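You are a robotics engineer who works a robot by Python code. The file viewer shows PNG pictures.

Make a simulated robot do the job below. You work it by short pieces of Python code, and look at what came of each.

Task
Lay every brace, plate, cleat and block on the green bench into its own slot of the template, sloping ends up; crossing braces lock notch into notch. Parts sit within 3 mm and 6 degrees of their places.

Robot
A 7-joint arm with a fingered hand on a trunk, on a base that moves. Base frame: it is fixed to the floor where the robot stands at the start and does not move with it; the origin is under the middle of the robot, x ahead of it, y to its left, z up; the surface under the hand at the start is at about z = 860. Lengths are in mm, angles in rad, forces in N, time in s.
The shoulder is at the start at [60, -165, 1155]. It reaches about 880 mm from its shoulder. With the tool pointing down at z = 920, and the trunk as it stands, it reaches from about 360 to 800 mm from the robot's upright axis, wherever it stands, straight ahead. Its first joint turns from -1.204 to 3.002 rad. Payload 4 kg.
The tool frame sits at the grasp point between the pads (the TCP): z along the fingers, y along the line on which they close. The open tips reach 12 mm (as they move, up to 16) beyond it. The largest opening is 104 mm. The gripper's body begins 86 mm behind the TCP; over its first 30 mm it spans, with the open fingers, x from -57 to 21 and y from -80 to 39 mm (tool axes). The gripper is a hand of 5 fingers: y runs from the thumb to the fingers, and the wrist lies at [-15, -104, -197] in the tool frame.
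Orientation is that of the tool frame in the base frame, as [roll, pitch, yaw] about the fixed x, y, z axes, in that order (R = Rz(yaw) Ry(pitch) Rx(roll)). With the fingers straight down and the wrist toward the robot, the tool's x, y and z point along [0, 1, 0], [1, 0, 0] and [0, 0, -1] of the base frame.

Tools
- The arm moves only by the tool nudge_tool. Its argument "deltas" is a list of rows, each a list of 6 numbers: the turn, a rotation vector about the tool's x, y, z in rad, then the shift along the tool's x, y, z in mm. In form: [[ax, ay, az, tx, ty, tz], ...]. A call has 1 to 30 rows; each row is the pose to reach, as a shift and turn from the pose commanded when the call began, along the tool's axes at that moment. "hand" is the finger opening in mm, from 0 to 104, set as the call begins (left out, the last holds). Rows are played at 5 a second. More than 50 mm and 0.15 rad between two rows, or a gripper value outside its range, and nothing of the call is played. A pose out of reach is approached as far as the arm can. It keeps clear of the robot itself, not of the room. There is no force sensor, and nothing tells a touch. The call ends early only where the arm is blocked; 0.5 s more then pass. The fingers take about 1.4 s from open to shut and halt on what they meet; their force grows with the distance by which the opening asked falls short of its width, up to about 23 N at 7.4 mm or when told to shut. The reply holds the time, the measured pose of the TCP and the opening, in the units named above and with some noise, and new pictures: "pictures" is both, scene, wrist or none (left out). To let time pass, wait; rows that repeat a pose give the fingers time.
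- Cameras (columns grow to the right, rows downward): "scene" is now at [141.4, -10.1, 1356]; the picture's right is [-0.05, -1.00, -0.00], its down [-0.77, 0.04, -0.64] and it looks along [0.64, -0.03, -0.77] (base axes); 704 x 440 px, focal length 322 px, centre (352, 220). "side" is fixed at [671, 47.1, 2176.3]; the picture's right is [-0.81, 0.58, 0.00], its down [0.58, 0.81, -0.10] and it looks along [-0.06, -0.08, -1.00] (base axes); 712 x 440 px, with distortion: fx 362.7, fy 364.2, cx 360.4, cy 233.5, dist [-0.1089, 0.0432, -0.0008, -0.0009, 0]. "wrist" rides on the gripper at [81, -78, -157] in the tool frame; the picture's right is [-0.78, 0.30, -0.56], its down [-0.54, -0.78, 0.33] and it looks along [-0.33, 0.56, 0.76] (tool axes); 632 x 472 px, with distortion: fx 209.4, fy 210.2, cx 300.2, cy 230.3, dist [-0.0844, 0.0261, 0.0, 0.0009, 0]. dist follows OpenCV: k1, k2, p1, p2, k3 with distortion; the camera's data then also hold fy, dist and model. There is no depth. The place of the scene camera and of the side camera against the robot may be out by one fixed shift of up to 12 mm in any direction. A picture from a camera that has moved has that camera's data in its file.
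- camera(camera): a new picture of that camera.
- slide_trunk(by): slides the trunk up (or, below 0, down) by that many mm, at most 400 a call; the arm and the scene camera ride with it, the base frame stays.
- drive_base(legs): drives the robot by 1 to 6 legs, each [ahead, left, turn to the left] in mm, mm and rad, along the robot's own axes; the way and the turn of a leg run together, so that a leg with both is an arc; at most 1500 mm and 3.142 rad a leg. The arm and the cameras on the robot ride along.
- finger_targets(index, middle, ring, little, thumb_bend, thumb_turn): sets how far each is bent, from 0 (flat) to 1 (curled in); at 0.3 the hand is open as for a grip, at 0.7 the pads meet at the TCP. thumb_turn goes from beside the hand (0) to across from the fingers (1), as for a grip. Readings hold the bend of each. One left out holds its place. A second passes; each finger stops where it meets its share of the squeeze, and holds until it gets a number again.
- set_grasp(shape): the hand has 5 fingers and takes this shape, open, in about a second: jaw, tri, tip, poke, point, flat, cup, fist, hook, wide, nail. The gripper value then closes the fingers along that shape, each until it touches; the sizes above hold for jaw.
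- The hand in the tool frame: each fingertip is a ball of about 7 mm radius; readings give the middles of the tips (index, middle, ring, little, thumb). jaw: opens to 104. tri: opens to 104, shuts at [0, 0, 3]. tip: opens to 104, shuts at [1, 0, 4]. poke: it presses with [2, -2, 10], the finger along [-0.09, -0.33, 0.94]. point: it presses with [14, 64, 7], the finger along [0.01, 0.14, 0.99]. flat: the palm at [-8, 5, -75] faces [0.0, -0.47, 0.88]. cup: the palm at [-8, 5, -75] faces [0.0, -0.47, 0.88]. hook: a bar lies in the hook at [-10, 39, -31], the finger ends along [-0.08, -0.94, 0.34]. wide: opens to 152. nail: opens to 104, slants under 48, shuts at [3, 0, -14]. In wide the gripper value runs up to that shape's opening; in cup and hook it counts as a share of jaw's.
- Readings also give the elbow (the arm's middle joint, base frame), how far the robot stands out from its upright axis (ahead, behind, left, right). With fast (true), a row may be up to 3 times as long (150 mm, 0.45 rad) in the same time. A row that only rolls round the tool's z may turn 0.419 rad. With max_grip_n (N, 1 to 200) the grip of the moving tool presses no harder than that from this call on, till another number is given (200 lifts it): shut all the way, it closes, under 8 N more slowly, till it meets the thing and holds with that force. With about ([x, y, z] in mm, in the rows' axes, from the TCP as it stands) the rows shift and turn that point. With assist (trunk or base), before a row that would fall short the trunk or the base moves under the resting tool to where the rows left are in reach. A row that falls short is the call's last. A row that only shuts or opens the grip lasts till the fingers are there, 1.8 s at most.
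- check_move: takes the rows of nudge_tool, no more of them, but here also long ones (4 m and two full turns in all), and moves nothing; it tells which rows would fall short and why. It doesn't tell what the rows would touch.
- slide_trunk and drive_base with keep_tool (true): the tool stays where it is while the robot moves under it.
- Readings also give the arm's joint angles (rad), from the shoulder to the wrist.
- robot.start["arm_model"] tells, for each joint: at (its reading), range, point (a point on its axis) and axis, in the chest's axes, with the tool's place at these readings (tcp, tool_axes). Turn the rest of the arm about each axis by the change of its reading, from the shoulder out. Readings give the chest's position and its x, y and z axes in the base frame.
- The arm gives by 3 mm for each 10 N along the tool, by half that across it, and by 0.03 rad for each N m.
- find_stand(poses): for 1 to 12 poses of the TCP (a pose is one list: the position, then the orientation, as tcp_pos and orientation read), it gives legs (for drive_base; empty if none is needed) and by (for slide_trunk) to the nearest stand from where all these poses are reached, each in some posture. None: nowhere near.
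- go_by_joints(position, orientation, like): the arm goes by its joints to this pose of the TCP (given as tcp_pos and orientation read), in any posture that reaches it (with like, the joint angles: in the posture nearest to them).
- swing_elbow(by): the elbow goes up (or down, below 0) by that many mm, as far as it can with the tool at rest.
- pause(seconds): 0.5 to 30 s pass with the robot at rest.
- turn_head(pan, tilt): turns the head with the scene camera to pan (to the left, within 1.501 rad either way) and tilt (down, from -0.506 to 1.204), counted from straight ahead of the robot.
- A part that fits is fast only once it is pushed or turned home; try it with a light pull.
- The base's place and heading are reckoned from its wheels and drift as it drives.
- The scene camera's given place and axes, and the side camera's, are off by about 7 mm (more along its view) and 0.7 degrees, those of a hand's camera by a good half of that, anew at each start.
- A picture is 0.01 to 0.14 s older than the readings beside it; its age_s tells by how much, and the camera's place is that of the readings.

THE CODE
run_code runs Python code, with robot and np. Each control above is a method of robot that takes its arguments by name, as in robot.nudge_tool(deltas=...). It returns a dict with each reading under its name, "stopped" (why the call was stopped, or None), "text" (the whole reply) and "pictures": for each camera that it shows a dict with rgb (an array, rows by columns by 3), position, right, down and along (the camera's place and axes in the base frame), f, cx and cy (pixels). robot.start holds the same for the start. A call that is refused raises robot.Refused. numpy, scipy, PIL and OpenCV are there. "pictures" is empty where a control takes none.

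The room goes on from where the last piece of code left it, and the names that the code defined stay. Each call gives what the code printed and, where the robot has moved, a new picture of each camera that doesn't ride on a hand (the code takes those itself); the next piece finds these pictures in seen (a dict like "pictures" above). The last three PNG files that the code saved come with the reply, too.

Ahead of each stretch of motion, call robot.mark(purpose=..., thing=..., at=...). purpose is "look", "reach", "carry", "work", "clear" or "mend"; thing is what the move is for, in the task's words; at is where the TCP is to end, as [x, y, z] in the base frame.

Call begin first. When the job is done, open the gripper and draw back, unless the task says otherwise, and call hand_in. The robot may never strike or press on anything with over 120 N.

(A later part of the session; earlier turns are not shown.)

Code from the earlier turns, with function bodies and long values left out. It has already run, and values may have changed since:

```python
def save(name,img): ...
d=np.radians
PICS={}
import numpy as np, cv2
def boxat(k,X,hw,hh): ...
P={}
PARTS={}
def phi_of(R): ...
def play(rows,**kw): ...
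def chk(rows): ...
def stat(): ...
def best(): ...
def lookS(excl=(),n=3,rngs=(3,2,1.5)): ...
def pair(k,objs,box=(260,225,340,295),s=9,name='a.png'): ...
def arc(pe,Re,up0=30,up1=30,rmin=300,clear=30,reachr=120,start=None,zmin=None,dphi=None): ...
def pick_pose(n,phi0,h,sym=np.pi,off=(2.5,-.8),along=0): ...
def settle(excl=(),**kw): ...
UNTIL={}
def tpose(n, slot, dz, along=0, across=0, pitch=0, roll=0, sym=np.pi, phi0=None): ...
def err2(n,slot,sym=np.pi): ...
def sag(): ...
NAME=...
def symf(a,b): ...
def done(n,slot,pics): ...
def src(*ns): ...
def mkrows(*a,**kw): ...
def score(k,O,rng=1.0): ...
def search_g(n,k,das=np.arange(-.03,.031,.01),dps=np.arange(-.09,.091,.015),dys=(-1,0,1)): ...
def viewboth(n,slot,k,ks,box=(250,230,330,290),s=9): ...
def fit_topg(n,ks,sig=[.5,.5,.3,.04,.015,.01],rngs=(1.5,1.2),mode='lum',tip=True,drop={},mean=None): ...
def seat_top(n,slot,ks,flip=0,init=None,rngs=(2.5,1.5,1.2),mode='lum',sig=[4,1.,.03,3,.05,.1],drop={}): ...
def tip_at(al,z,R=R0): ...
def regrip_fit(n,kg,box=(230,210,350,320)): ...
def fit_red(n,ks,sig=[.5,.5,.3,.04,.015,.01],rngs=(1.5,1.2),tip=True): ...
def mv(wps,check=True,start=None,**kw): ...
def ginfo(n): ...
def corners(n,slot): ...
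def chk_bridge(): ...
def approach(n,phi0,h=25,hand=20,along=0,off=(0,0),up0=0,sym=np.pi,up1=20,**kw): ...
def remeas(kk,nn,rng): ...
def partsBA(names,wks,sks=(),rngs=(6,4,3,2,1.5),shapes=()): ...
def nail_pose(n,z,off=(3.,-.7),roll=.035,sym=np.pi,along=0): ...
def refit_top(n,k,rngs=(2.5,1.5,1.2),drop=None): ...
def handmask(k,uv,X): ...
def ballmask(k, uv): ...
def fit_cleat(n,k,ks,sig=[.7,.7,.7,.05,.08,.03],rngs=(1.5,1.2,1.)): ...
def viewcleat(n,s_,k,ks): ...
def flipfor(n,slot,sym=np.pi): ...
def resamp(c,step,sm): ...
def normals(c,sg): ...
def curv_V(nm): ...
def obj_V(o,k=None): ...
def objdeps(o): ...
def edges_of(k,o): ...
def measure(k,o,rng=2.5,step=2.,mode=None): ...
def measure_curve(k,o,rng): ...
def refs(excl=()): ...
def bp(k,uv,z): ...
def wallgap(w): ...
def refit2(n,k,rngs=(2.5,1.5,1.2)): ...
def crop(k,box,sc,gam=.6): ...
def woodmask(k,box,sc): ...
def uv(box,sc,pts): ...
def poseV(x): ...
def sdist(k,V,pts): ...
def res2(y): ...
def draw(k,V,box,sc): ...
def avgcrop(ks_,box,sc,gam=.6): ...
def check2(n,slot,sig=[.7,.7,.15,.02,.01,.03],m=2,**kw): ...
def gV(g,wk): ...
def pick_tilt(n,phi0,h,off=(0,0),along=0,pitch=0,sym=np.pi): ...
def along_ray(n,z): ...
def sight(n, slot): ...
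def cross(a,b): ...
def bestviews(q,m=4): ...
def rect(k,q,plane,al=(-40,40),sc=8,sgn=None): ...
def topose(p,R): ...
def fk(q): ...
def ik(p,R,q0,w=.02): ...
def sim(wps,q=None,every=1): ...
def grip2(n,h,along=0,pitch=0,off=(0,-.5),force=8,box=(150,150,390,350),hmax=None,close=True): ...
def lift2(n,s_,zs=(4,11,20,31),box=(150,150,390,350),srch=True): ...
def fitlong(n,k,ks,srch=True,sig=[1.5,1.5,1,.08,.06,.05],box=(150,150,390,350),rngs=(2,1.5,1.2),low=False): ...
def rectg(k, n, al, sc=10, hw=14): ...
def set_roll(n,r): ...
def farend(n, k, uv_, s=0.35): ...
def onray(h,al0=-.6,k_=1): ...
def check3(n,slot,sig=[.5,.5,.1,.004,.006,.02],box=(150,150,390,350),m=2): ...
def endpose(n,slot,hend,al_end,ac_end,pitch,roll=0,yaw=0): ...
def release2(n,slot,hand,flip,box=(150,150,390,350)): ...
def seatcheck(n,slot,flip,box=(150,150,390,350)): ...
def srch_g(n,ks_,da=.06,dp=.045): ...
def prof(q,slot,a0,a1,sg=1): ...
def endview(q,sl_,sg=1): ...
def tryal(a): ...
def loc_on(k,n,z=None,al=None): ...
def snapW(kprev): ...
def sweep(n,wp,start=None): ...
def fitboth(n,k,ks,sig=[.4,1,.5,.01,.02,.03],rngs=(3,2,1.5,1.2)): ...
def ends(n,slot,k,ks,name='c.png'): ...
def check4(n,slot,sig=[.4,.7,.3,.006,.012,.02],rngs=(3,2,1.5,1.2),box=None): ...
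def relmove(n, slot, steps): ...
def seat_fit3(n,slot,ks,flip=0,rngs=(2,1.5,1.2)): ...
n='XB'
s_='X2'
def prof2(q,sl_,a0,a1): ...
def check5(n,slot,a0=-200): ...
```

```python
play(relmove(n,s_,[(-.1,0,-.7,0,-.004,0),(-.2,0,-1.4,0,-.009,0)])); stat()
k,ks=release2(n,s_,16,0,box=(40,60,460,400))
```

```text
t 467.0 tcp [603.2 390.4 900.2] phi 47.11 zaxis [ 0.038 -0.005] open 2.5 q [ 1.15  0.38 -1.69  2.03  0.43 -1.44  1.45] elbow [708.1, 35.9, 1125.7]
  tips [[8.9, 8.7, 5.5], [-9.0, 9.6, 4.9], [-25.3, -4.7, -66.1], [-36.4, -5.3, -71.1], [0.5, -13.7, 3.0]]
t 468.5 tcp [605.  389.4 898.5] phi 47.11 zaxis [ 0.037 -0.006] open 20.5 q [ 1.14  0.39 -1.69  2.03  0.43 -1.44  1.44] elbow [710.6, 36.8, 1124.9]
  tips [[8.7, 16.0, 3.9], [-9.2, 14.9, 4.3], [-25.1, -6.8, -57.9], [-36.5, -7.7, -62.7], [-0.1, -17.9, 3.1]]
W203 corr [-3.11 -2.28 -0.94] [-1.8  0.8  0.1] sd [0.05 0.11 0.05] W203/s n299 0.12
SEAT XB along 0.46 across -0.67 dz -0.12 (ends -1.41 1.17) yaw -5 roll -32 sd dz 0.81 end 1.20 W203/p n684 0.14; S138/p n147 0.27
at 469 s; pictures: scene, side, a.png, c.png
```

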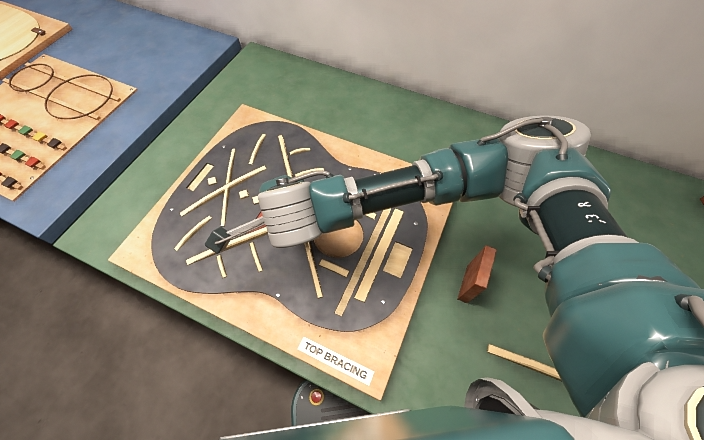

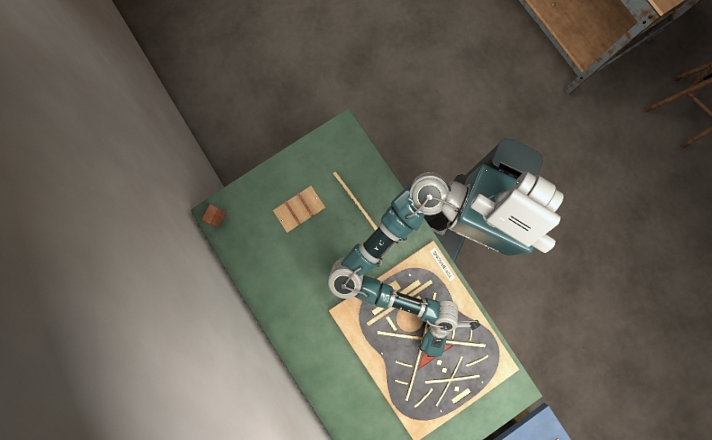

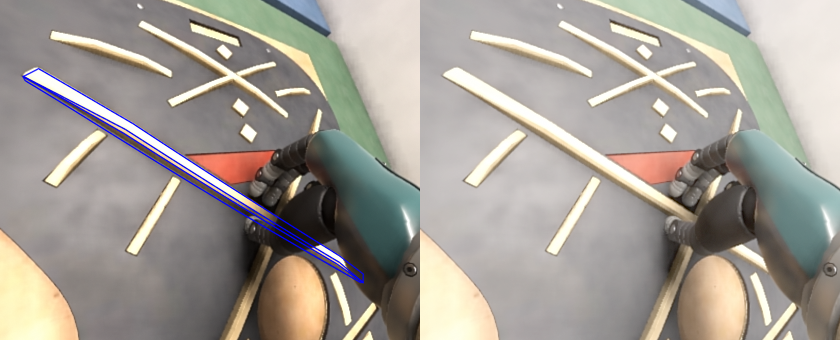

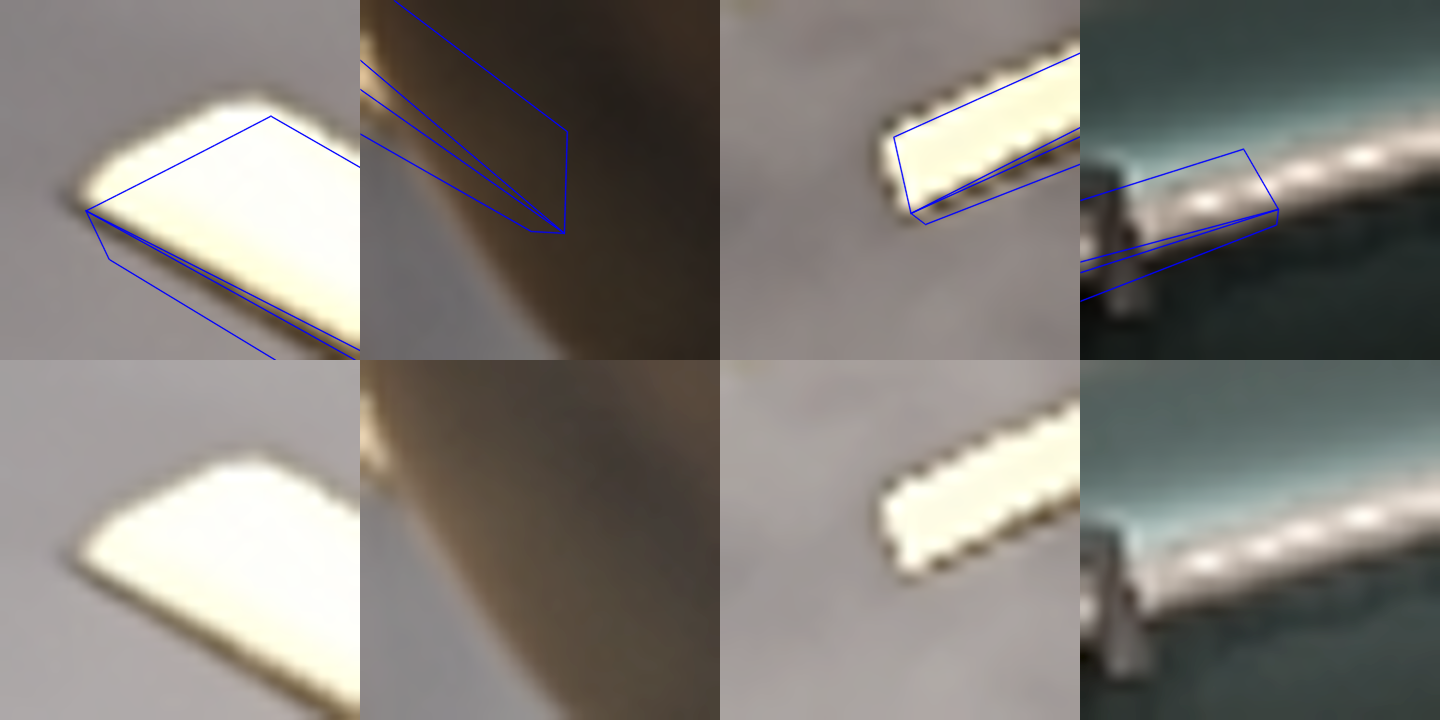

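```python
seat_fit3(n,s_,[k,ks]); done(n,s_,[k,ks])
n='T'; s_='T'; print(P['o_T'],P['h_'+PARTS[n][1]],P['s_T'],PARTS[n])
pe,Re=pick_pose(n,d(181),38,off=(0,0)); print(pe,np.degrees(phi_of(Re)))
wp=arc(pe,Re,up0=25,up1=20,clear=45,reachr=130,dphi=phi_of(Re)%(2*np.pi)-phi_of(best()[1]))
try: sim(wp)
except Exception as e: print(e)
print(wallgap(wp)); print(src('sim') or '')
```

```text
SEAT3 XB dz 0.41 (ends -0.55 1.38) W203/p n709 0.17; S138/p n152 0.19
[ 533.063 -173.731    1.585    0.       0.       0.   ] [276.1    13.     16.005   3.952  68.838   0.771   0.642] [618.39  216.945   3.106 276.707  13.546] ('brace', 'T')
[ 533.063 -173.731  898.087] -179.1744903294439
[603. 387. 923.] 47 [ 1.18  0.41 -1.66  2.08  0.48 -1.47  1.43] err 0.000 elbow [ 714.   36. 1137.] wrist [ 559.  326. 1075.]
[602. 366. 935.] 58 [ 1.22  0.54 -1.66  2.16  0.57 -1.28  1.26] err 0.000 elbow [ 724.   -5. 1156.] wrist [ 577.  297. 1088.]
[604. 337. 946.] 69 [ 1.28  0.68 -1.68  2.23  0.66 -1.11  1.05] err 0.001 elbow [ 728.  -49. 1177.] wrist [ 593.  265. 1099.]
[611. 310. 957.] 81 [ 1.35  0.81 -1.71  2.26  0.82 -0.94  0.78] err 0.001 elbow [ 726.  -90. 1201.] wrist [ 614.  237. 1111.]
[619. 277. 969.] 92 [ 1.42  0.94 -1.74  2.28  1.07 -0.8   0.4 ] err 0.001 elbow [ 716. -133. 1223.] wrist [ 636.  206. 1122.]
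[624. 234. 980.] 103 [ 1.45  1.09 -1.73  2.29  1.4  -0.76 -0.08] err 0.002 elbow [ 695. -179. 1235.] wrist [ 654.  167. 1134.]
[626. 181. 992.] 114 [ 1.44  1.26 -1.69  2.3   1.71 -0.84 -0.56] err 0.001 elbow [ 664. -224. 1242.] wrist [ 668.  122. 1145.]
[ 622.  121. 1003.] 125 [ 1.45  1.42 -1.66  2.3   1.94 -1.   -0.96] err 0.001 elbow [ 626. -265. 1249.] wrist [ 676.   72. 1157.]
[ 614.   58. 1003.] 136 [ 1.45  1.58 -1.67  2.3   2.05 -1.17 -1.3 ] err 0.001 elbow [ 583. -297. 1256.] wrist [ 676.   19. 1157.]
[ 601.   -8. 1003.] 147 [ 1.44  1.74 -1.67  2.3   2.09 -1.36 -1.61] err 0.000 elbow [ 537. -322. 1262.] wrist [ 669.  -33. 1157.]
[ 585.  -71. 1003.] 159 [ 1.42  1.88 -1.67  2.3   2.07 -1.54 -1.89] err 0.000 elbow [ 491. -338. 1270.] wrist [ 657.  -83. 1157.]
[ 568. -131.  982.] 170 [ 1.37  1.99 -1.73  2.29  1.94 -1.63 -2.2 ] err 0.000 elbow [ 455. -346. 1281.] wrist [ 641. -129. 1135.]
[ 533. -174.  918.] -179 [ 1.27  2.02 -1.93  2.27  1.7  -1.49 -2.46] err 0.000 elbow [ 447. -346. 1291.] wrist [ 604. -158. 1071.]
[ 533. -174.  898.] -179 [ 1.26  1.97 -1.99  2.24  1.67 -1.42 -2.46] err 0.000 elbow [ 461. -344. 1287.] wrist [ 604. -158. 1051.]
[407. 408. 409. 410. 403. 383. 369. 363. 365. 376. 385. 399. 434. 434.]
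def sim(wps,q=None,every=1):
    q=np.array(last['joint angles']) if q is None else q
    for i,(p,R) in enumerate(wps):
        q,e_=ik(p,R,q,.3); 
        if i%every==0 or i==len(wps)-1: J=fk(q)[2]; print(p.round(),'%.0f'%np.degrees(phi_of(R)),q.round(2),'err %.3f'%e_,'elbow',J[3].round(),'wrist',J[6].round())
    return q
at 469 s; pictures: none, as the robot has not moved
```

```python
print([ (round(j['range'][0],2),round(j['range'][1],2)) for j in robot.start['arm_model']['joints']] if 'joints' in robot.start['arm_model'] else robot.start['arm_model'].keys())
wp=arc(pe,Re,up0=25,up1=20,clear=45,reachr=130,rmin=335,dphi=phi_of(Re)%(2*np.pi)-phi_of(best()[1]))
sim(wp)
robot.mark(purpose='reach',thing=NAME[n],at=list(pe-[0,0,24]))
mv(wp,hand=24); stat(); k=settle(excl=[n]); UNTIL[n]=list(PICS); refit2(n,k); print('off',(best()[0]-pe).round(2))
ks=lookS(); pair(k,[('p',n)],(40,60,460,400),2)
```

```text
dict_keys(['at', 'range', 'point', 'axis', 'slides', 'tcp', 'tool_axes'])
[603. 387. 923.] 47 [ 1.18  0.41 -1.66  2.08  0.48 -1.47  1.43] err 0.000 elbow [ 714.   36. 1137.] wrist [ 559.  326. 1075.]
[602. 366. 935.] 58 [ 1.22  0.54 -1.66  2.16  0.57 -1.28  1.26] err 0.000 elbow [ 724.   -5. 1156.] wrist [ 577.  297. 1088.]
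[622. 361. 946.] 69 [ 1.29  0.63 -1.66  2.13  0.71 -1.08  1.  ] err 0.001 elbow [ 730.  -33. 1179.] wrist [ 611.  289. 1099.]
[635. 335. 957.] 81 [ 1.36  0.75 -1.68  2.15  0.9  -0.91  0.7 ] err 0.001 elbow [ 730.  -72. 1202.] wrist [ 638.  262. 1111.]
[647. 298. 969.] 92 [ 1.41  0.89 -1.7   2.16  1.16 -0.79  0.3 ] err 0.001 elbow [ 721. -117. 1221.] wrist [ 663.  227. 1122.]
[655. 251. 980.] 103 [ 1.42  1.04 -1.67  2.17  1.49 -0.78 -0.18] err 0.002 elbow [ 702. -164. 1229.] wrist [ 685.  184. 1134.]
[659. 193. 992.] 114 [ 1.4   1.21 -1.62  2.18  1.77 -0.88 -0.64] err 0.001 elbow [ 674. -211. 1236.] wrist [ 701.  134. 1145.]
[ 657.  128. 1003.] 125 [ 1.4   1.37 -1.59  2.18  1.98 -1.04 -1.02] err 0.001 elbow [ 638. -253. 1245.] wrist [ 710.   78. 1157.]
[ 649.   58. 1003.] 136 [ 1.39  1.53 -1.59  2.18  2.09 -1.22 -1.36] err 0.001 elbow [ 597. -288. 1253.] wrist [ 711.   20. 1157.]
[ 636.  -12. 1003.] 147 [ 1.39  1.69 -1.6   2.18  2.12 -1.4  -1.66] err 0.000 elbow [ 553. -315. 1262.] wrist [ 704.  -38. 1157.]
[ 619.  -81. 1003.] 159 [ 1.37  1.83 -1.61  2.18  2.09 -1.58 -1.95] err 0.000 elbow [ 508. -333. 1272.] wrist [ 691.  -93. 1157.]
[ 588. -140.  980.] 170 [ 1.32  1.96 -1.68  2.21  1.96 -1.63 -2.25] err 0.000 elbow [ 467. -343. 1285.] wrist [ 661. -138. 1134.]
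[ 533. -174.  918.] -179 [ 1.22  2.01 -1.9   2.27  1.71 -1.46 -2.46] err 0.000 elbow [ 452. -345. 1298.] wrist [ 604. -158. 1071.]
[ 533. -174.  898.] -179 [ 1.21  1.96 -1.95  2.24  1.68 -1.4  -2.46] err 0.000 elbow [ 466. -343. 1293.] wrist [ 604. -158. 1051.]
30 rows
t 475.9 tcp [ 531.5 -170.2  899.8] phi -179.30 zaxis [-0.002  0.   ] open 23.8 q [ 1.3   1.98 -2.01  2.27  1.66 -1.45 -2.42] elbow [459.5, -350.0, 1278.8]
  tips [[9.1, 19.1, 3.8], [-9.3, 19.1, 3.6], [-24.7, -6.3, -55.3], [-36.5, -7.7, -62.7], [-0.6, -19.6, 3.0]]
W204 corr [-1.01 -2.82  1.21] [-3.6 -0.9 -0.3] sd [0.07 0.08 0.25] W204/p n208 0.12
refit T [ 0.151  0.656 -0.001] W204/p n350 0.27
off [-0.35  0.76  2.21]
at 476 s; pictures: scene, side, a.png
```

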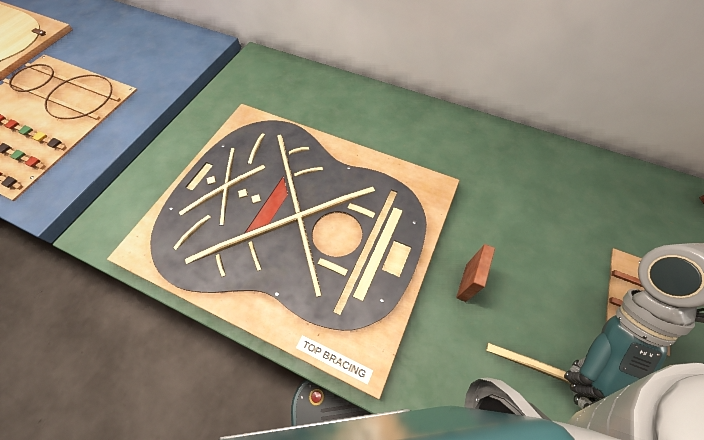

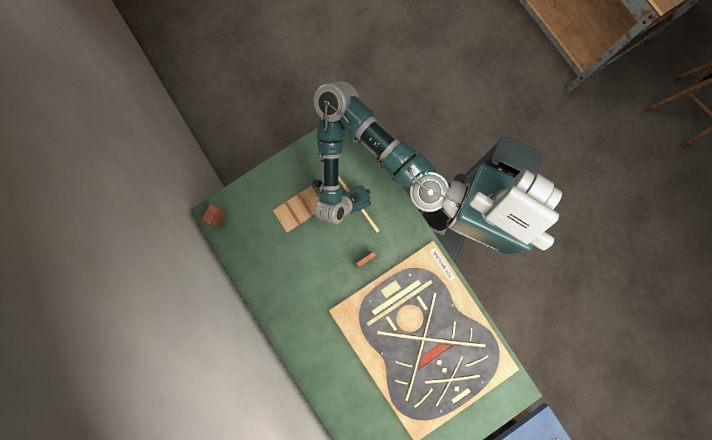

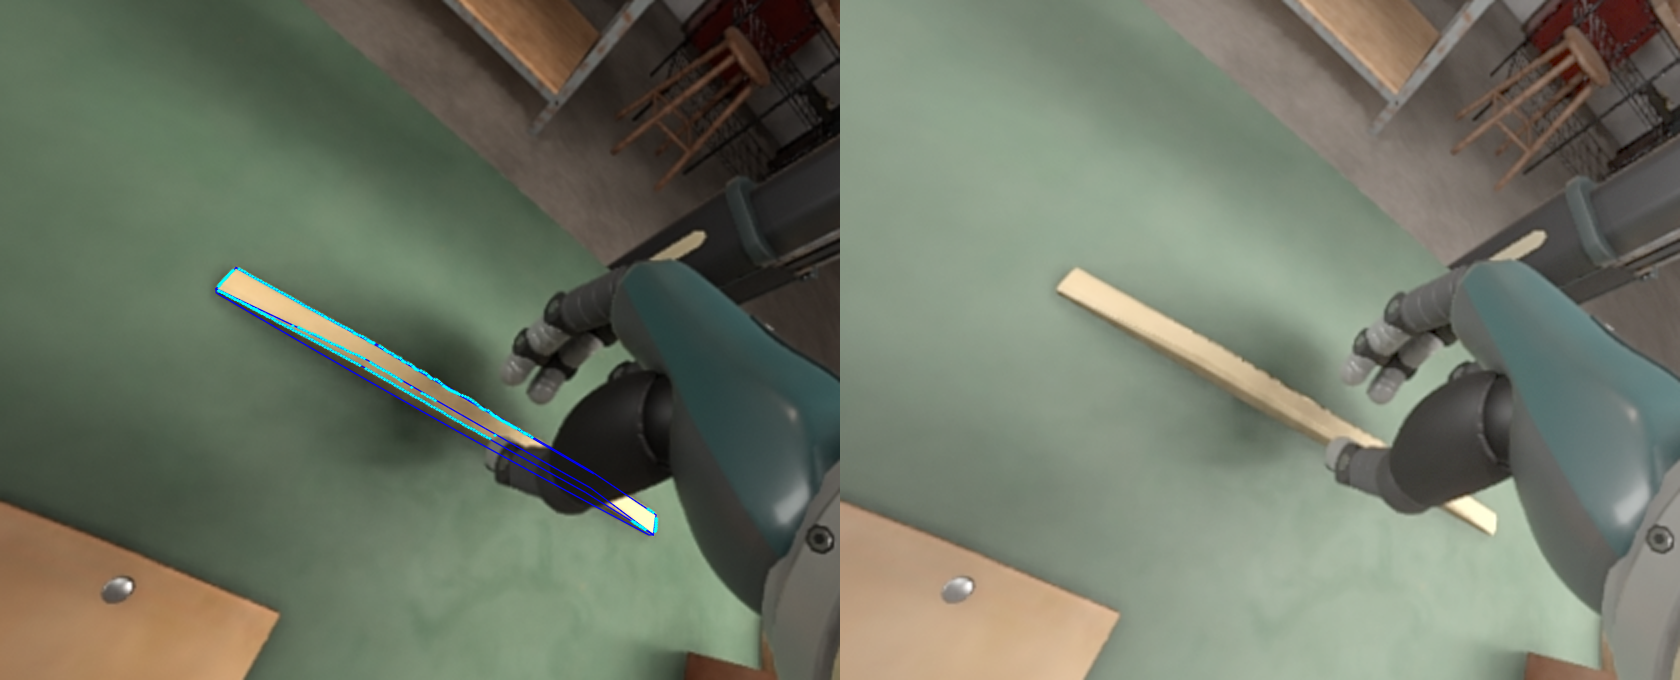

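```python
seat_fit3('XB','X2',[ks]); seat_fit3('XA','X1',[ks])
b=boxat(ks,np.array([623.7,366,895]),25,25); save('c.png',crop(ks,b,14,.9))
kg=grip2(n,14.2,along=0,box=(60,80,420,380))
```

```text
SEAT3 XB dz 1.09 (ends 1.21 0.96) S139/p n426 0.08
SEAT3 XA dz 0.56 (ends 3.13 -2.01) S139/p n324 0.30
6 rows
W205 corr [-0.62 -2.94  0.09] [-0.2 -0.4  2.3] sd [0.07 0.08 0.38] W205/p n186 0.14
refit T [0.593 0.627 0.004] W205/p n437 0.32
off [ 0.17 -0.13 -0.3 ] sag [ 0.3 -0.5  1.4]
t 479.9 tcp [ 533.5 -171.7  875.1] phi -179.30 zaxis [-0.001  0.   ] open 9.1 q [ 1.28  1.91 -2.08  2.22  1.64 -1.36 -2.42] elbow [480.9, -347.1, 1278.4]
  tips [[8.8, 12.2, 4.5], [-7.6, 13.0, 4.1], [-25.2, -7.0, -60.2], [-36.3, -7.0, -65.9], [0.1, -11.4, 3.3]]
sag [ 0.6 -0.8  1. ]
W206 corr [-0.62 -2.97  0.1 ] [-0.2 -0.2  2.4] sd [0.07 0.08 0.38] W206/p n188 0.12
[[268.207   0.006   1.5  ]
 [241.935   0.012   2.25 ]
 [222.253   0.018   2.25 ]
 [211.246   0.      1.5  ]]
refit T [-0.18  -0.172  0.001] W206/p n408 0.54
in hand [ 0.048  1.377 13.893] [ 3.139 -0.002  3.131]
at 480 s; pictures: scene, side, c.png, b.png
```

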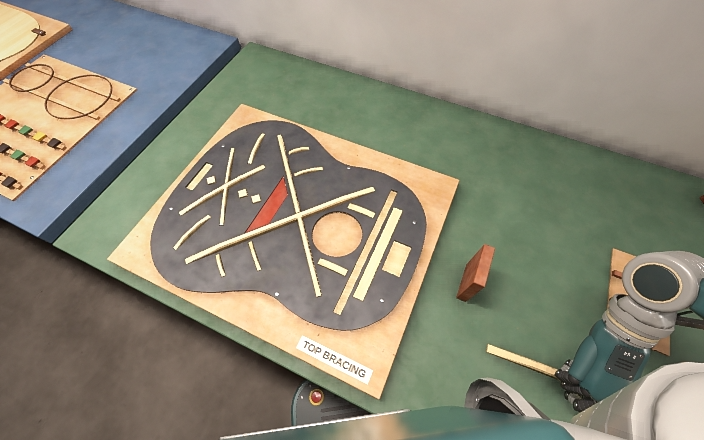

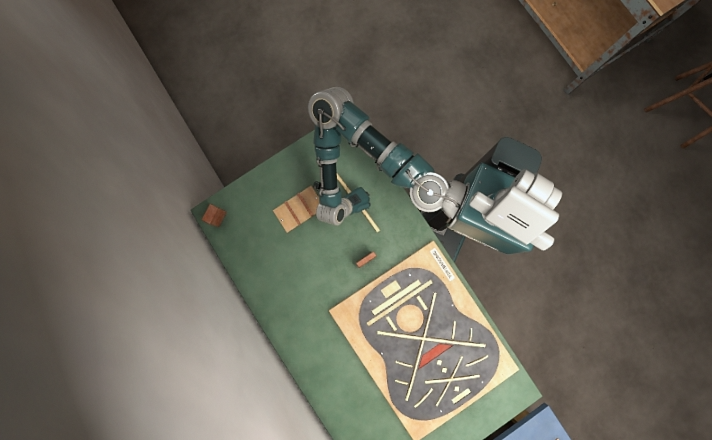

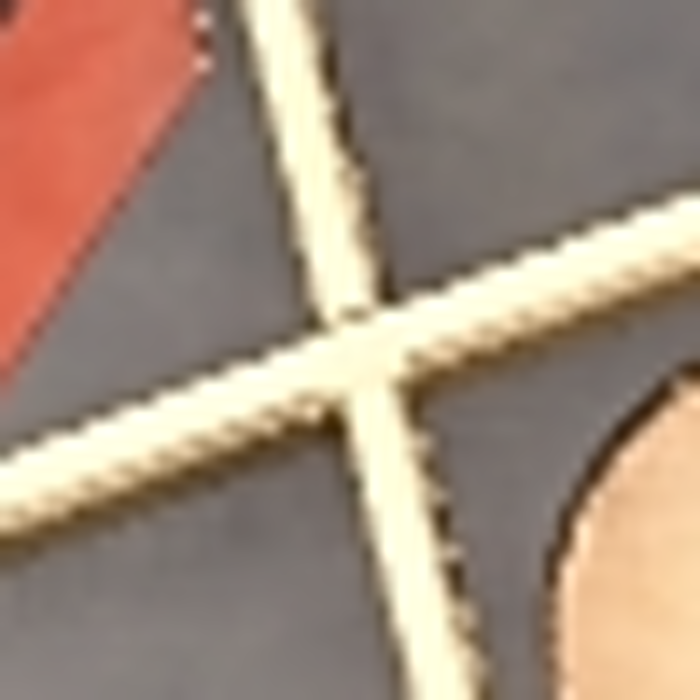

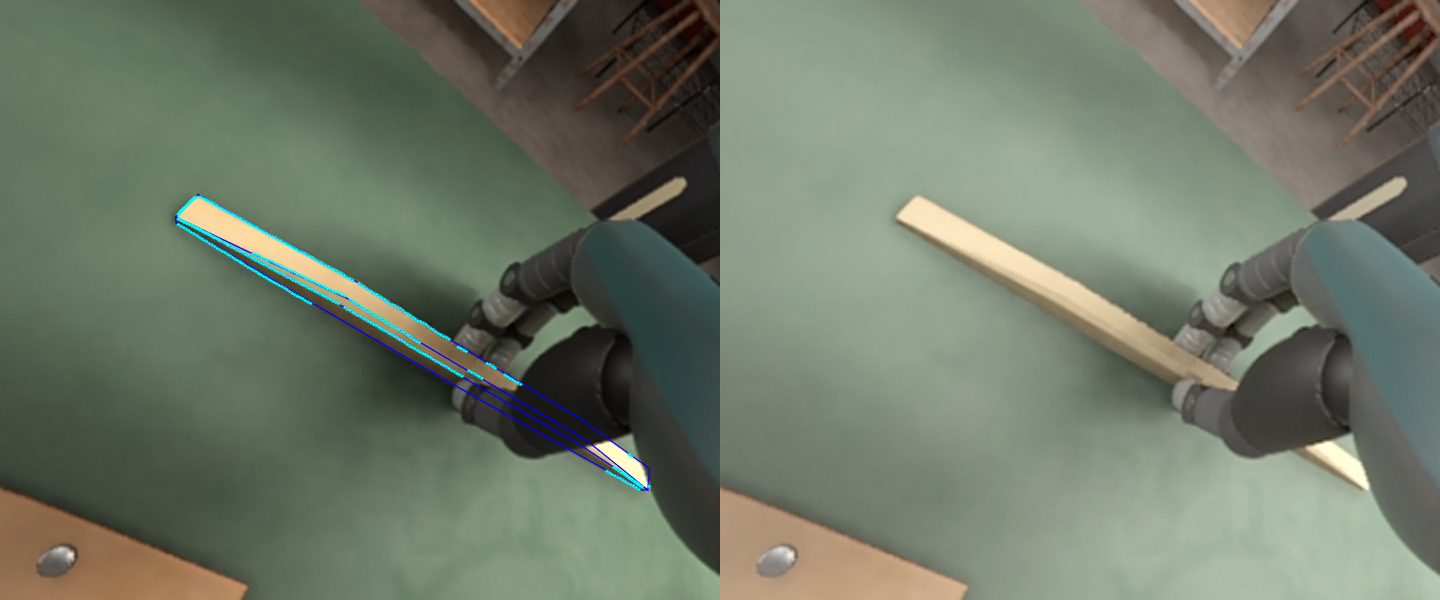

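```python
g00=P['g_'+n].copy()
k,ks=lift2(n,s_,zs=(4,11,19,26))
fitlong(n,k,ks,srch=False,sig=[.8,1,.7,.015,.05,.04],box=(60,80,420,380),rngs=(4,3,2,1.5,1.2),low=True); print(P['g_'+n]-g00)
print(robot.start['arm_model']['range'])
```

```text
t 481.1 tcp [ 533.2 -170.8  899.9] phi -179.30 zaxis [-0.001  0.   ] open 9.0 q [ 1.33  1.98 -2.03  2.27  1.66 -1.46 -2.42] elbow [459.0, -348.1, 1279.5]
  tips [[8.8, 12.2, 4.5], [-9.4, 11.8, 4.2], [-25.0, -4.1, -65.1], [-37.1, -5.8, -69.8], [0.1, -11.4, 3.3]]
W207 corr [-1.36 -2.29  0.69] [-4.6 -0.3 -1.1] sd [0.07 0.08 0.2 ] W207/p n210 0.13
in hand [ 0.62  1.15 14.76] rot [43. 14.  8.] sd [0.19 0.15 0.22] [5. 3. 1.] W207/g n438 0.27; S140/g n188 0.41
[ 0.568 -0.227  0.869  0.041  0.011  0.019]
[[-1.15192, 2.96706], [-0.40143, 2.56563], [-2.56563, 2.56563], [0.03491, 2.51327], [-2.86234, 2.86234], [-2.00713, 2.00713], [-3.00197, 3.00197]]
at 482 s; pictures: scene, side, a.png, c.png
```

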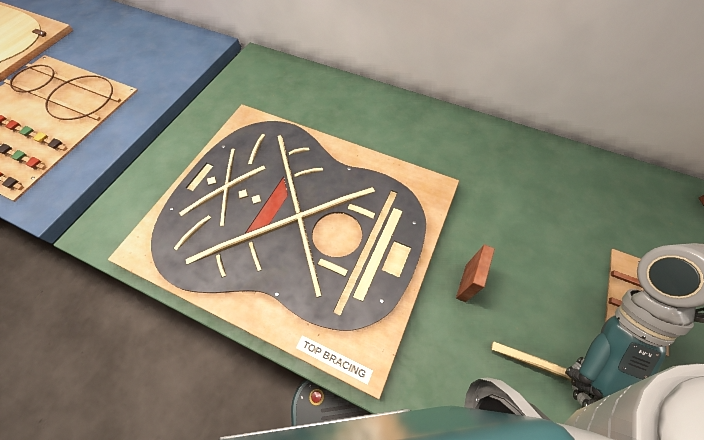

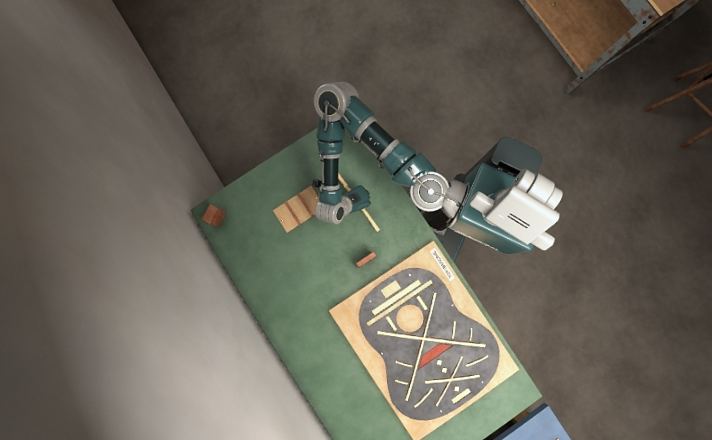

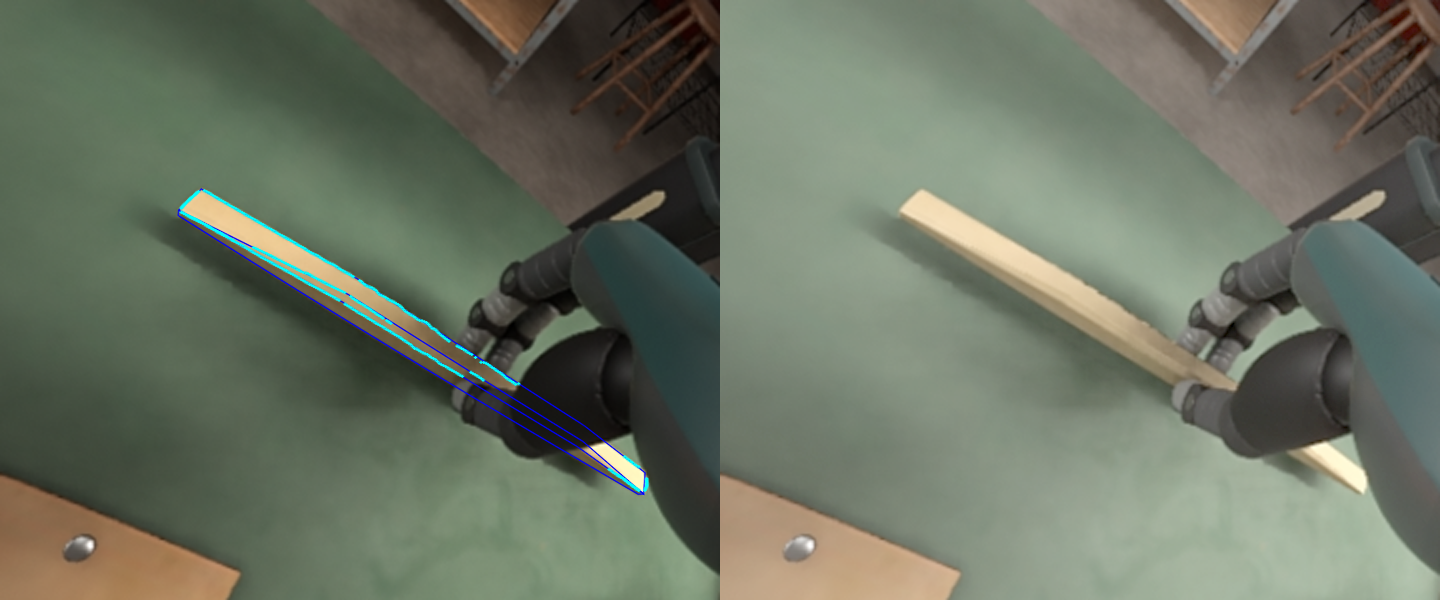

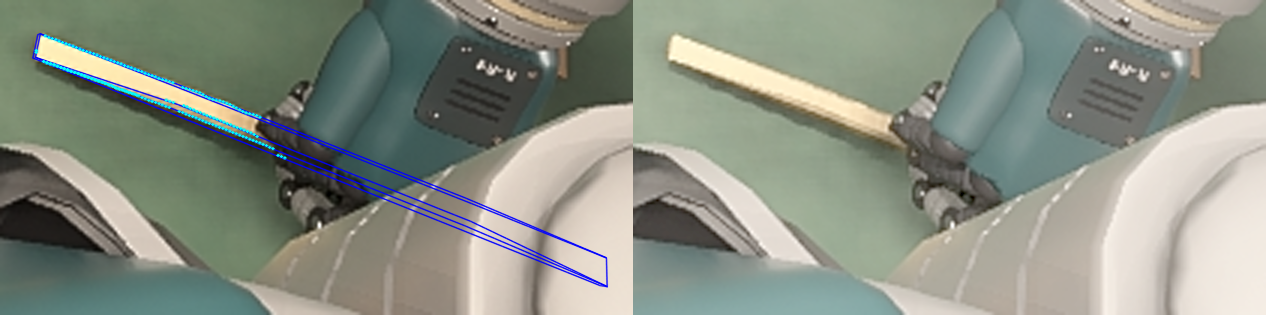

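```python
pe,Re=tpose(n,s_,4+20,0,0,0.01,0,phi0=d(88)); print(pe,np.degrees(phi_of(Re)))
wp=arc(pe,Re,up0=25,up1=25,clear=50,reachr=230,rmin=320)
print(sweep(n,wp).round(0)); sim(wp); print(chk(mkrows(wp,start=best())[:30]))
```

```text
[618.601 215.163 918.308] 88.46667685621091
[[ 532. -174.  899.  534.   74.  428.  293.  896.]
 [ 532. -174.  911.  534.   74.  428.  293.  909.]
 [ 545. -161.  952.  521.   49.  427.  309.  950.]
 [ 559. -149.  993.  499.   33.  427.  326.  992.]
 [ 575. -136.  993.  474.   33.  425.  346.  992.]
 [ 591. -122.  993.  450.   33.  424.  367.  992.]
 [ 596. -103.  993.  436.   33.  436.  374.  992.]
 [ 602.  -83.  993.  422.   33.  448.  376.  992.]
 [ 607.  -63.  993.  408.   33.  462.  373.  992.]
 [ 613.  -43.  993.  395.   33.  476.  366.  992.]
 [ 618.  -23.  993.  382.   34.  491.  355.  992.]
 [ 624.   -3.  993.  370.   34.  506.  339.  992.]
 [ 629.   17.  993.  358.   34.  522.  323.  992.]
 [ 634.   37.  993.  347.   34.  537.  307.  992.]
 [ 639.   56.  993.  337.   35.  553.  293.  992.]
 [ 643.   76.  993.  327.   35.  567.  282.  992.]
 [ 647.   94.  993.  318.   35.  581.  272.  992.]
 [ 651.  113.  993.  310.   36.  594.  266.  992.]
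 [ 654.  131.  993.  302.   47.  605.  262.  992.]
 [ 658.  149.  993.  296.   67.  614.  261.  992.]
 [ 661.  165.  993.  290.   86.  621.  262.  992.]
 [ 663.  182.  993.  285.  106.  627.  266.  992.]
 [ 655.  192.  993.  292.  122.  630.  261.  992.]
 [ 646.  203.  993.  299.  137.  633.  258.  992.]
 [ 632.  210.  961.  313.  146.  635.  252.  961.]
 [ 618.  217.  929.  326.  153.  638.  248.  927.]
 [ 618.  217.  916.  326.  153.  638.  248.  915.]
 [ 618.  217.  904.  326.  153.  638.  248.  902.]]
[ 533. -173.  926.] -179 [ 1.33  2.03 -1.95  2.29  1.7  -1.54 -2.43] err 0.000 elbow [ 440. -352. 1282.] wrist [ 604. -157. 1079.]
[ 560. -149. 1008.] 173 [ 1.41  2.06 -1.67  2.32  1.97 -1.76 -2.24] err 0.000 elbow [ 432. -353. 1278.] wrist [ 633. -142. 1162.]
[ 592. -122. 1008.] 165 [ 1.43  1.95 -1.66  2.24  2.04 -1.69 -2.09] err 0.000 elbow [ 468. -348. 1271.] wrist [ 665. -125. 1162.]
[ 603.  -83. 1008.] 158 [ 1.44  1.87 -1.66  2.24  2.09 -1.59 -1.91] err 0.000 elbow [ 494. -342. 1267.] wrist [ 675.  -96. 1162.]
[ 614.  -43. 1008.] 150 [ 1.45  1.79 -1.66  2.24  2.11 -1.47 -1.73] err 0.000 elbow [ 520. -333. 1263.] wrist [ 684.  -66. 1162.]
[ 625.   -3. 1008.] 142 [ 1.45  1.7  -1.65  2.24  2.12 -1.35 -1.55] err 0.000 elbow [ 547. -322. 1259.] wrist [ 691.  -35. 1162.]
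[ 635.   36. 1008.] 135 [ 1.46  1.62 -1.65  2.24  2.09 -1.23 -1.36] err 0.000 elbow [ 572. -308. 1256.] wrist [ 696.   -4. 1162.]
[ 644.   75. 1008.] 127 [ 1.46  1.53 -1.65  2.24  2.04 -1.11 -1.16] err 0.000 elbow [ 597. -292. 1253.] wrist [ 699.   27. 1162.]
[ 652.  113. 1008.] 119 [ 1.47  1.44 -1.65  2.24  1.96 -1.   -0.94] err 0.000 elbow [ 620. -274. 1250.] wrist [ 700.   58. 1162.]
[ 659.  148. 1008.] 112 [ 1.47  1.36 -1.66  2.24  1.84 -0.91 -0.69] err 0.001 elbow [ 642. -254. 1248.] wrist [ 699.   87. 1162.]
[ 664.  181. 1008.] 104 [ 1.48  1.27 -1.66  2.24  1.69 -0.85 -0.42] err 0.001 elbow [ 661. -232. 1246.] wrist [ 696.  115. 1162.]
[ 647.  202. 1008.] 96 [ 1.47  1.22 -1.66  2.32  1.47 -0.82 -0.07] err 0.001 elbow [ 671. -219. 1244.] wrist [ 670.  132. 1162.]
[619. 215. 943.] 88 [ 1.2   1.16 -1.66  2.38  0.91 -0.74  0.36] err 0.002 elbow [ 674. -208. 1202.] wrist [ 628.  137. 1094.]
[619. 215. 918.] 88 [ 1.14  1.14 -1.68  2.34  0.82 -0.7   0.38] err 0.000 elbow [ 674. -205. 1191.] wrist [ 628.  137. 1069.]
every row is in reach
fingertips at the last pose, as now bent (base frame): [[609.0, 229.0, 915.0], [627.0, 228.0, 916.0], [641.0, 209.0, 985.0], [653.0, 206.0, 989.0], [617.0, 206.0, 915.0]]
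at 482 s; pictures: scene, side
```

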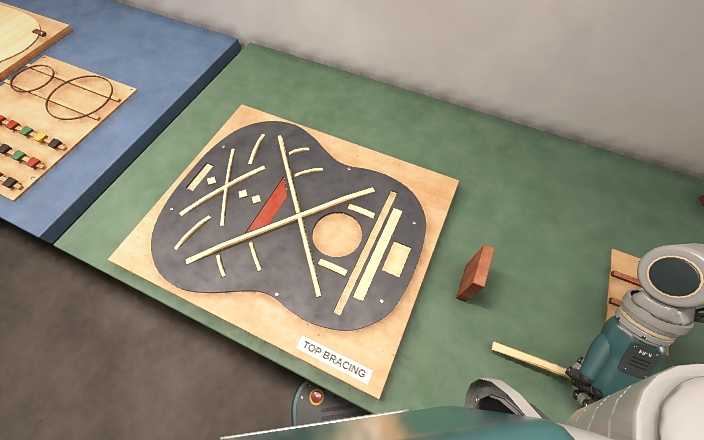

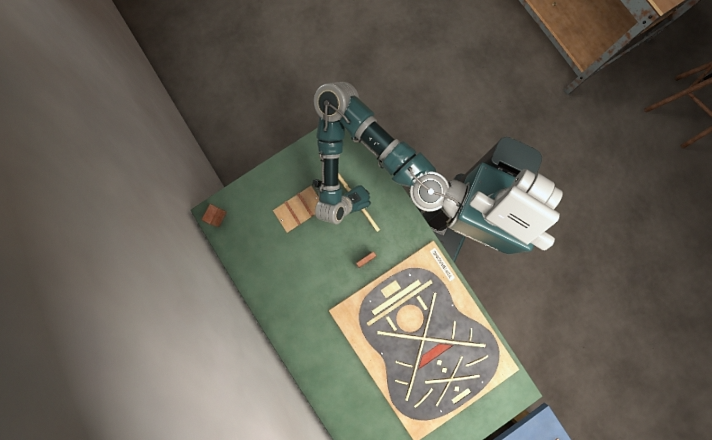

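```python
for i,z in((9,1003),(10,990),(11,968)): wp[i]=(np.r_[wp[i][0][:2],z],wp[i][1])
print(sweep(n,wp)[:,4].round(0))
robot.mark(purpose='carry',thing=NAME[n],at=list(pe-[0,0,21]))
mv(wp); stat()
k,ks,e=check4(n,s_,sig=[1,1,.7,.015,.03,.04],rngs=(4,3,2,1.5,1.2),box=(60,80,420,380))
```

```text
[ 74.  74.  49.  33.  33.  33.  33.  33.  33.  33.  34.  34.  34.  34.  35.  35.  35.  36.  47.  67.  86. 106. 122. 137. 146. 153. 153. 153.]
22 rows
t 487.0 tcp [617.9 217.6 919. ] phi 88.67 zaxis [0.024 0.048] open 8.6 q [ 1.2   1.13 -1.75  2.35  0.78 -0.68  0.43] elbow [679.9, -199.3, 1197.8]
  tips [[8.8, 12.2, 4.5], [-8.8, 12.2, 3.0], [-25.0, -4.1, -65.1], [-37.1, -5.8, -69.8], [0.1, -11.4, 3.3]]
W208 corr [-1.79 -3.43 -0.6 ] [-2.3  0.7  0.2] sd [0.07 0.06 0.09] W208/s n226 0.14
in hand [-0.03  0.87 14.66] rot [ 25. -22.  19.] sd [0.13 0.13 0.19] [5. 2. 1.] W208/g n418 0.26; S141/g n196 0.40
ERR along 0.67 across -1.12 (ends +-0.31/--1.94) h 24.43 (ends 18.44/30.42) yaw 5.9 pitch 43 roll -22
dg [-0.643 -0.278 -0.098 -0.018 -0.036  0.011] sag [-0.5  0.3 -0.2]
at 488 s; pictures: scene, side, c.png, b.png, a.png
```

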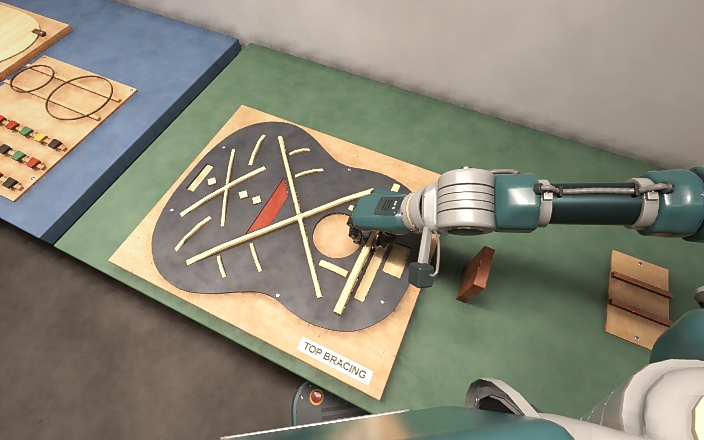

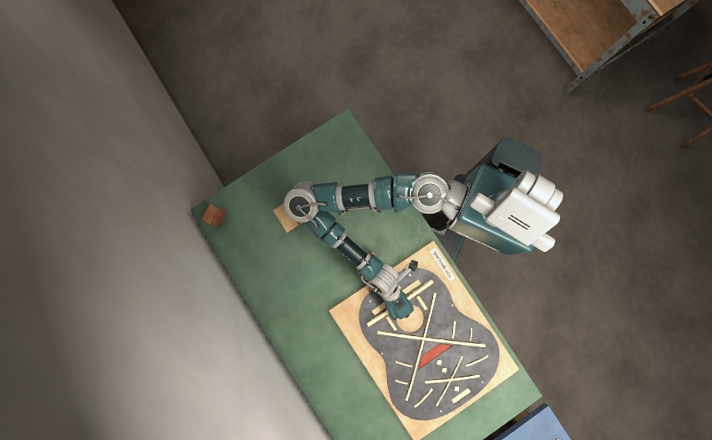

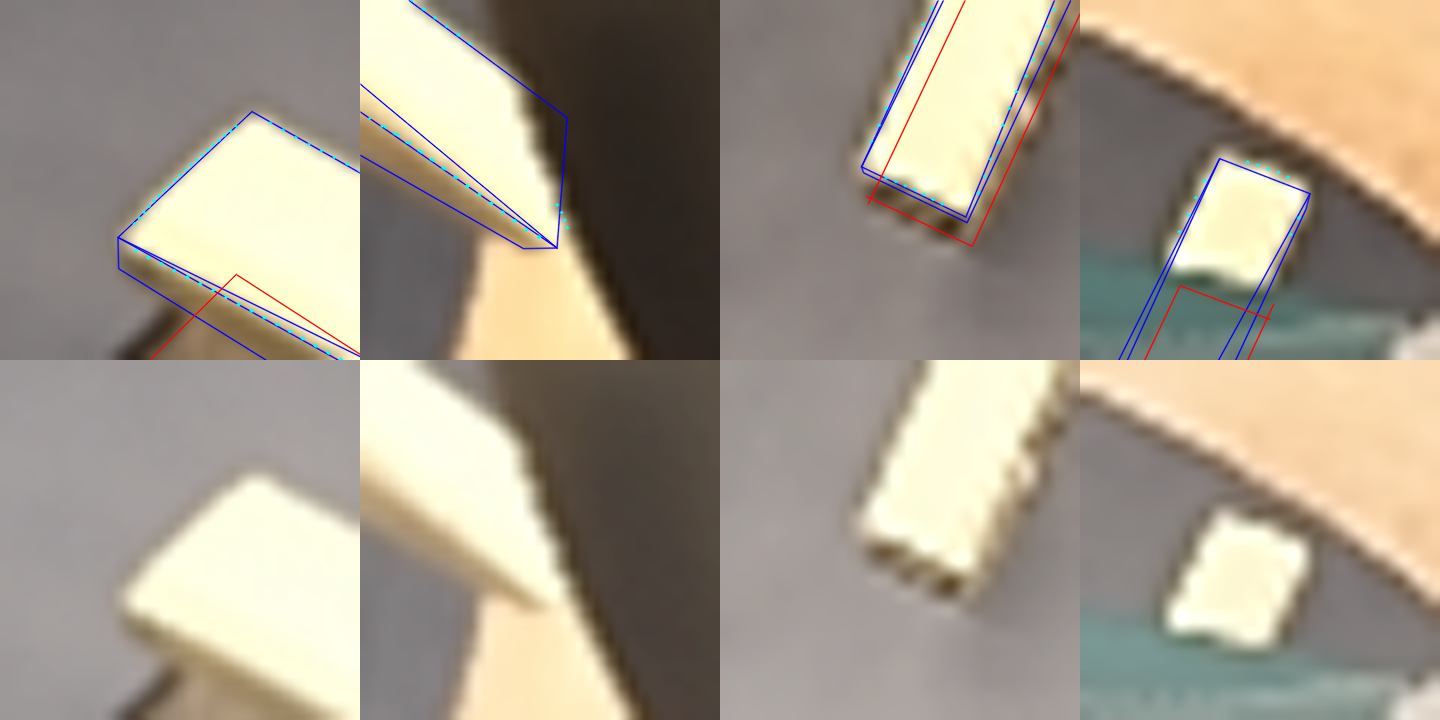

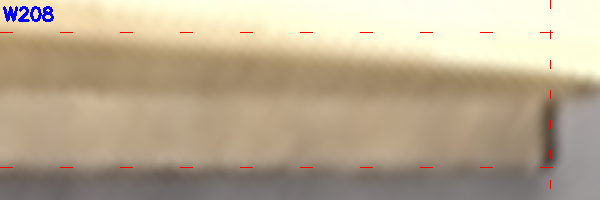

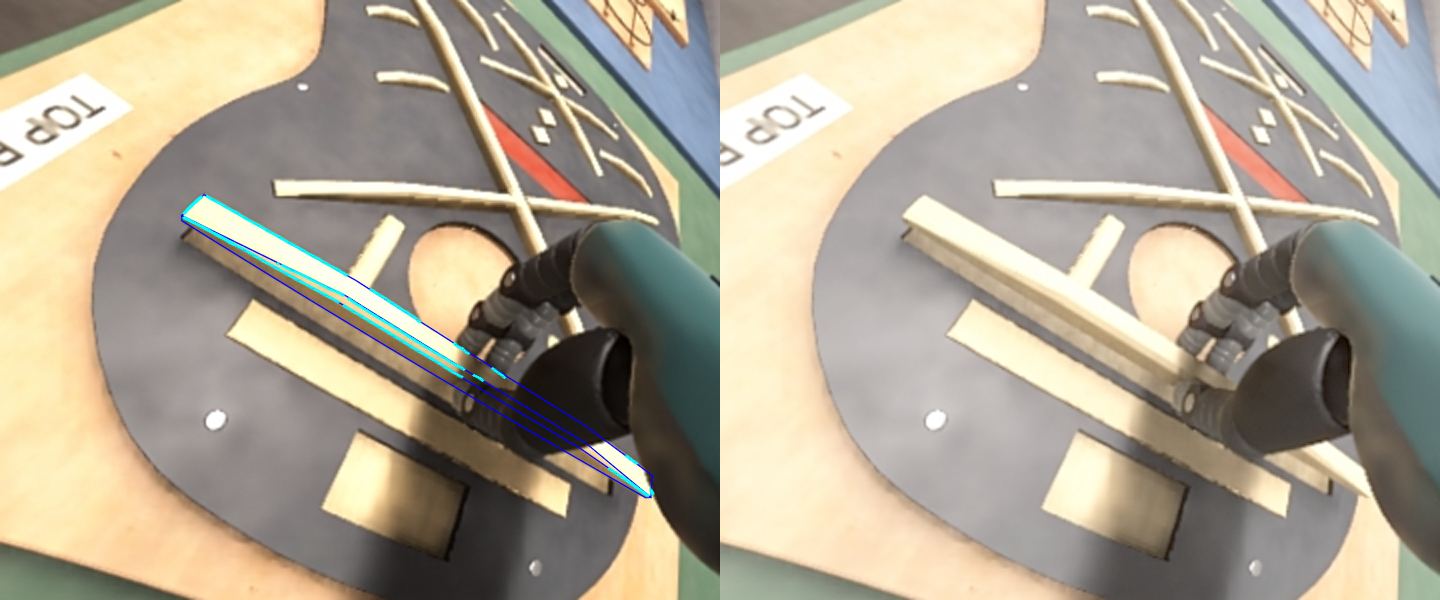

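```python
w=endpose(n,s_,7.5,-1.0,0,.035,0.0)
mv([w],vmax=5,rad=0); stat()
k,ks,e=check4(n,s_,box=(60,80,420,380))
```

```text
4 rows
t 488.7 tcp [620.3 218.5 906.3] phi 88.64 zaxis [0.019 0.029] open 8.6 q [ 1.18  1.11 -1.76  2.32  0.78 -0.68  0.42] elbow [684.9, -190.1, 1194.3]
  tips [[8.8, 12.2, 4.5], [-8.8, 12.2, 3.0], [-25.0, -4.1, -65.1], [-37.1, -5.8, -69.8], [0.1, -11.4, 3.3]]
W209 corr [-1.15 -3.73 -1.06] [-1.2  0.4  1.2] sd [0.06 0.05 0.08] W209/s n244 0.14
in hand [ 0.03  0.67 14.36] rot [ 18. -10.  10.] sd [0.13 0.11 0.16] [4. 2. 1.] W209/g n447 0.26; S142/g n181 0.38
ERR along -0.84 across -0.83 (ends +-1.24/--0.42) h 12.50 (ends 8.63/16.37) yaw -2.9 pitch 28 roll -10
dg [ 0.061 -0.201 -0.309 -0.007  0.011 -0.009] sag [ 0.4  0.1 -0.8]
at 489 s; pictures: scene, side, c.png, b.png, a.png
```

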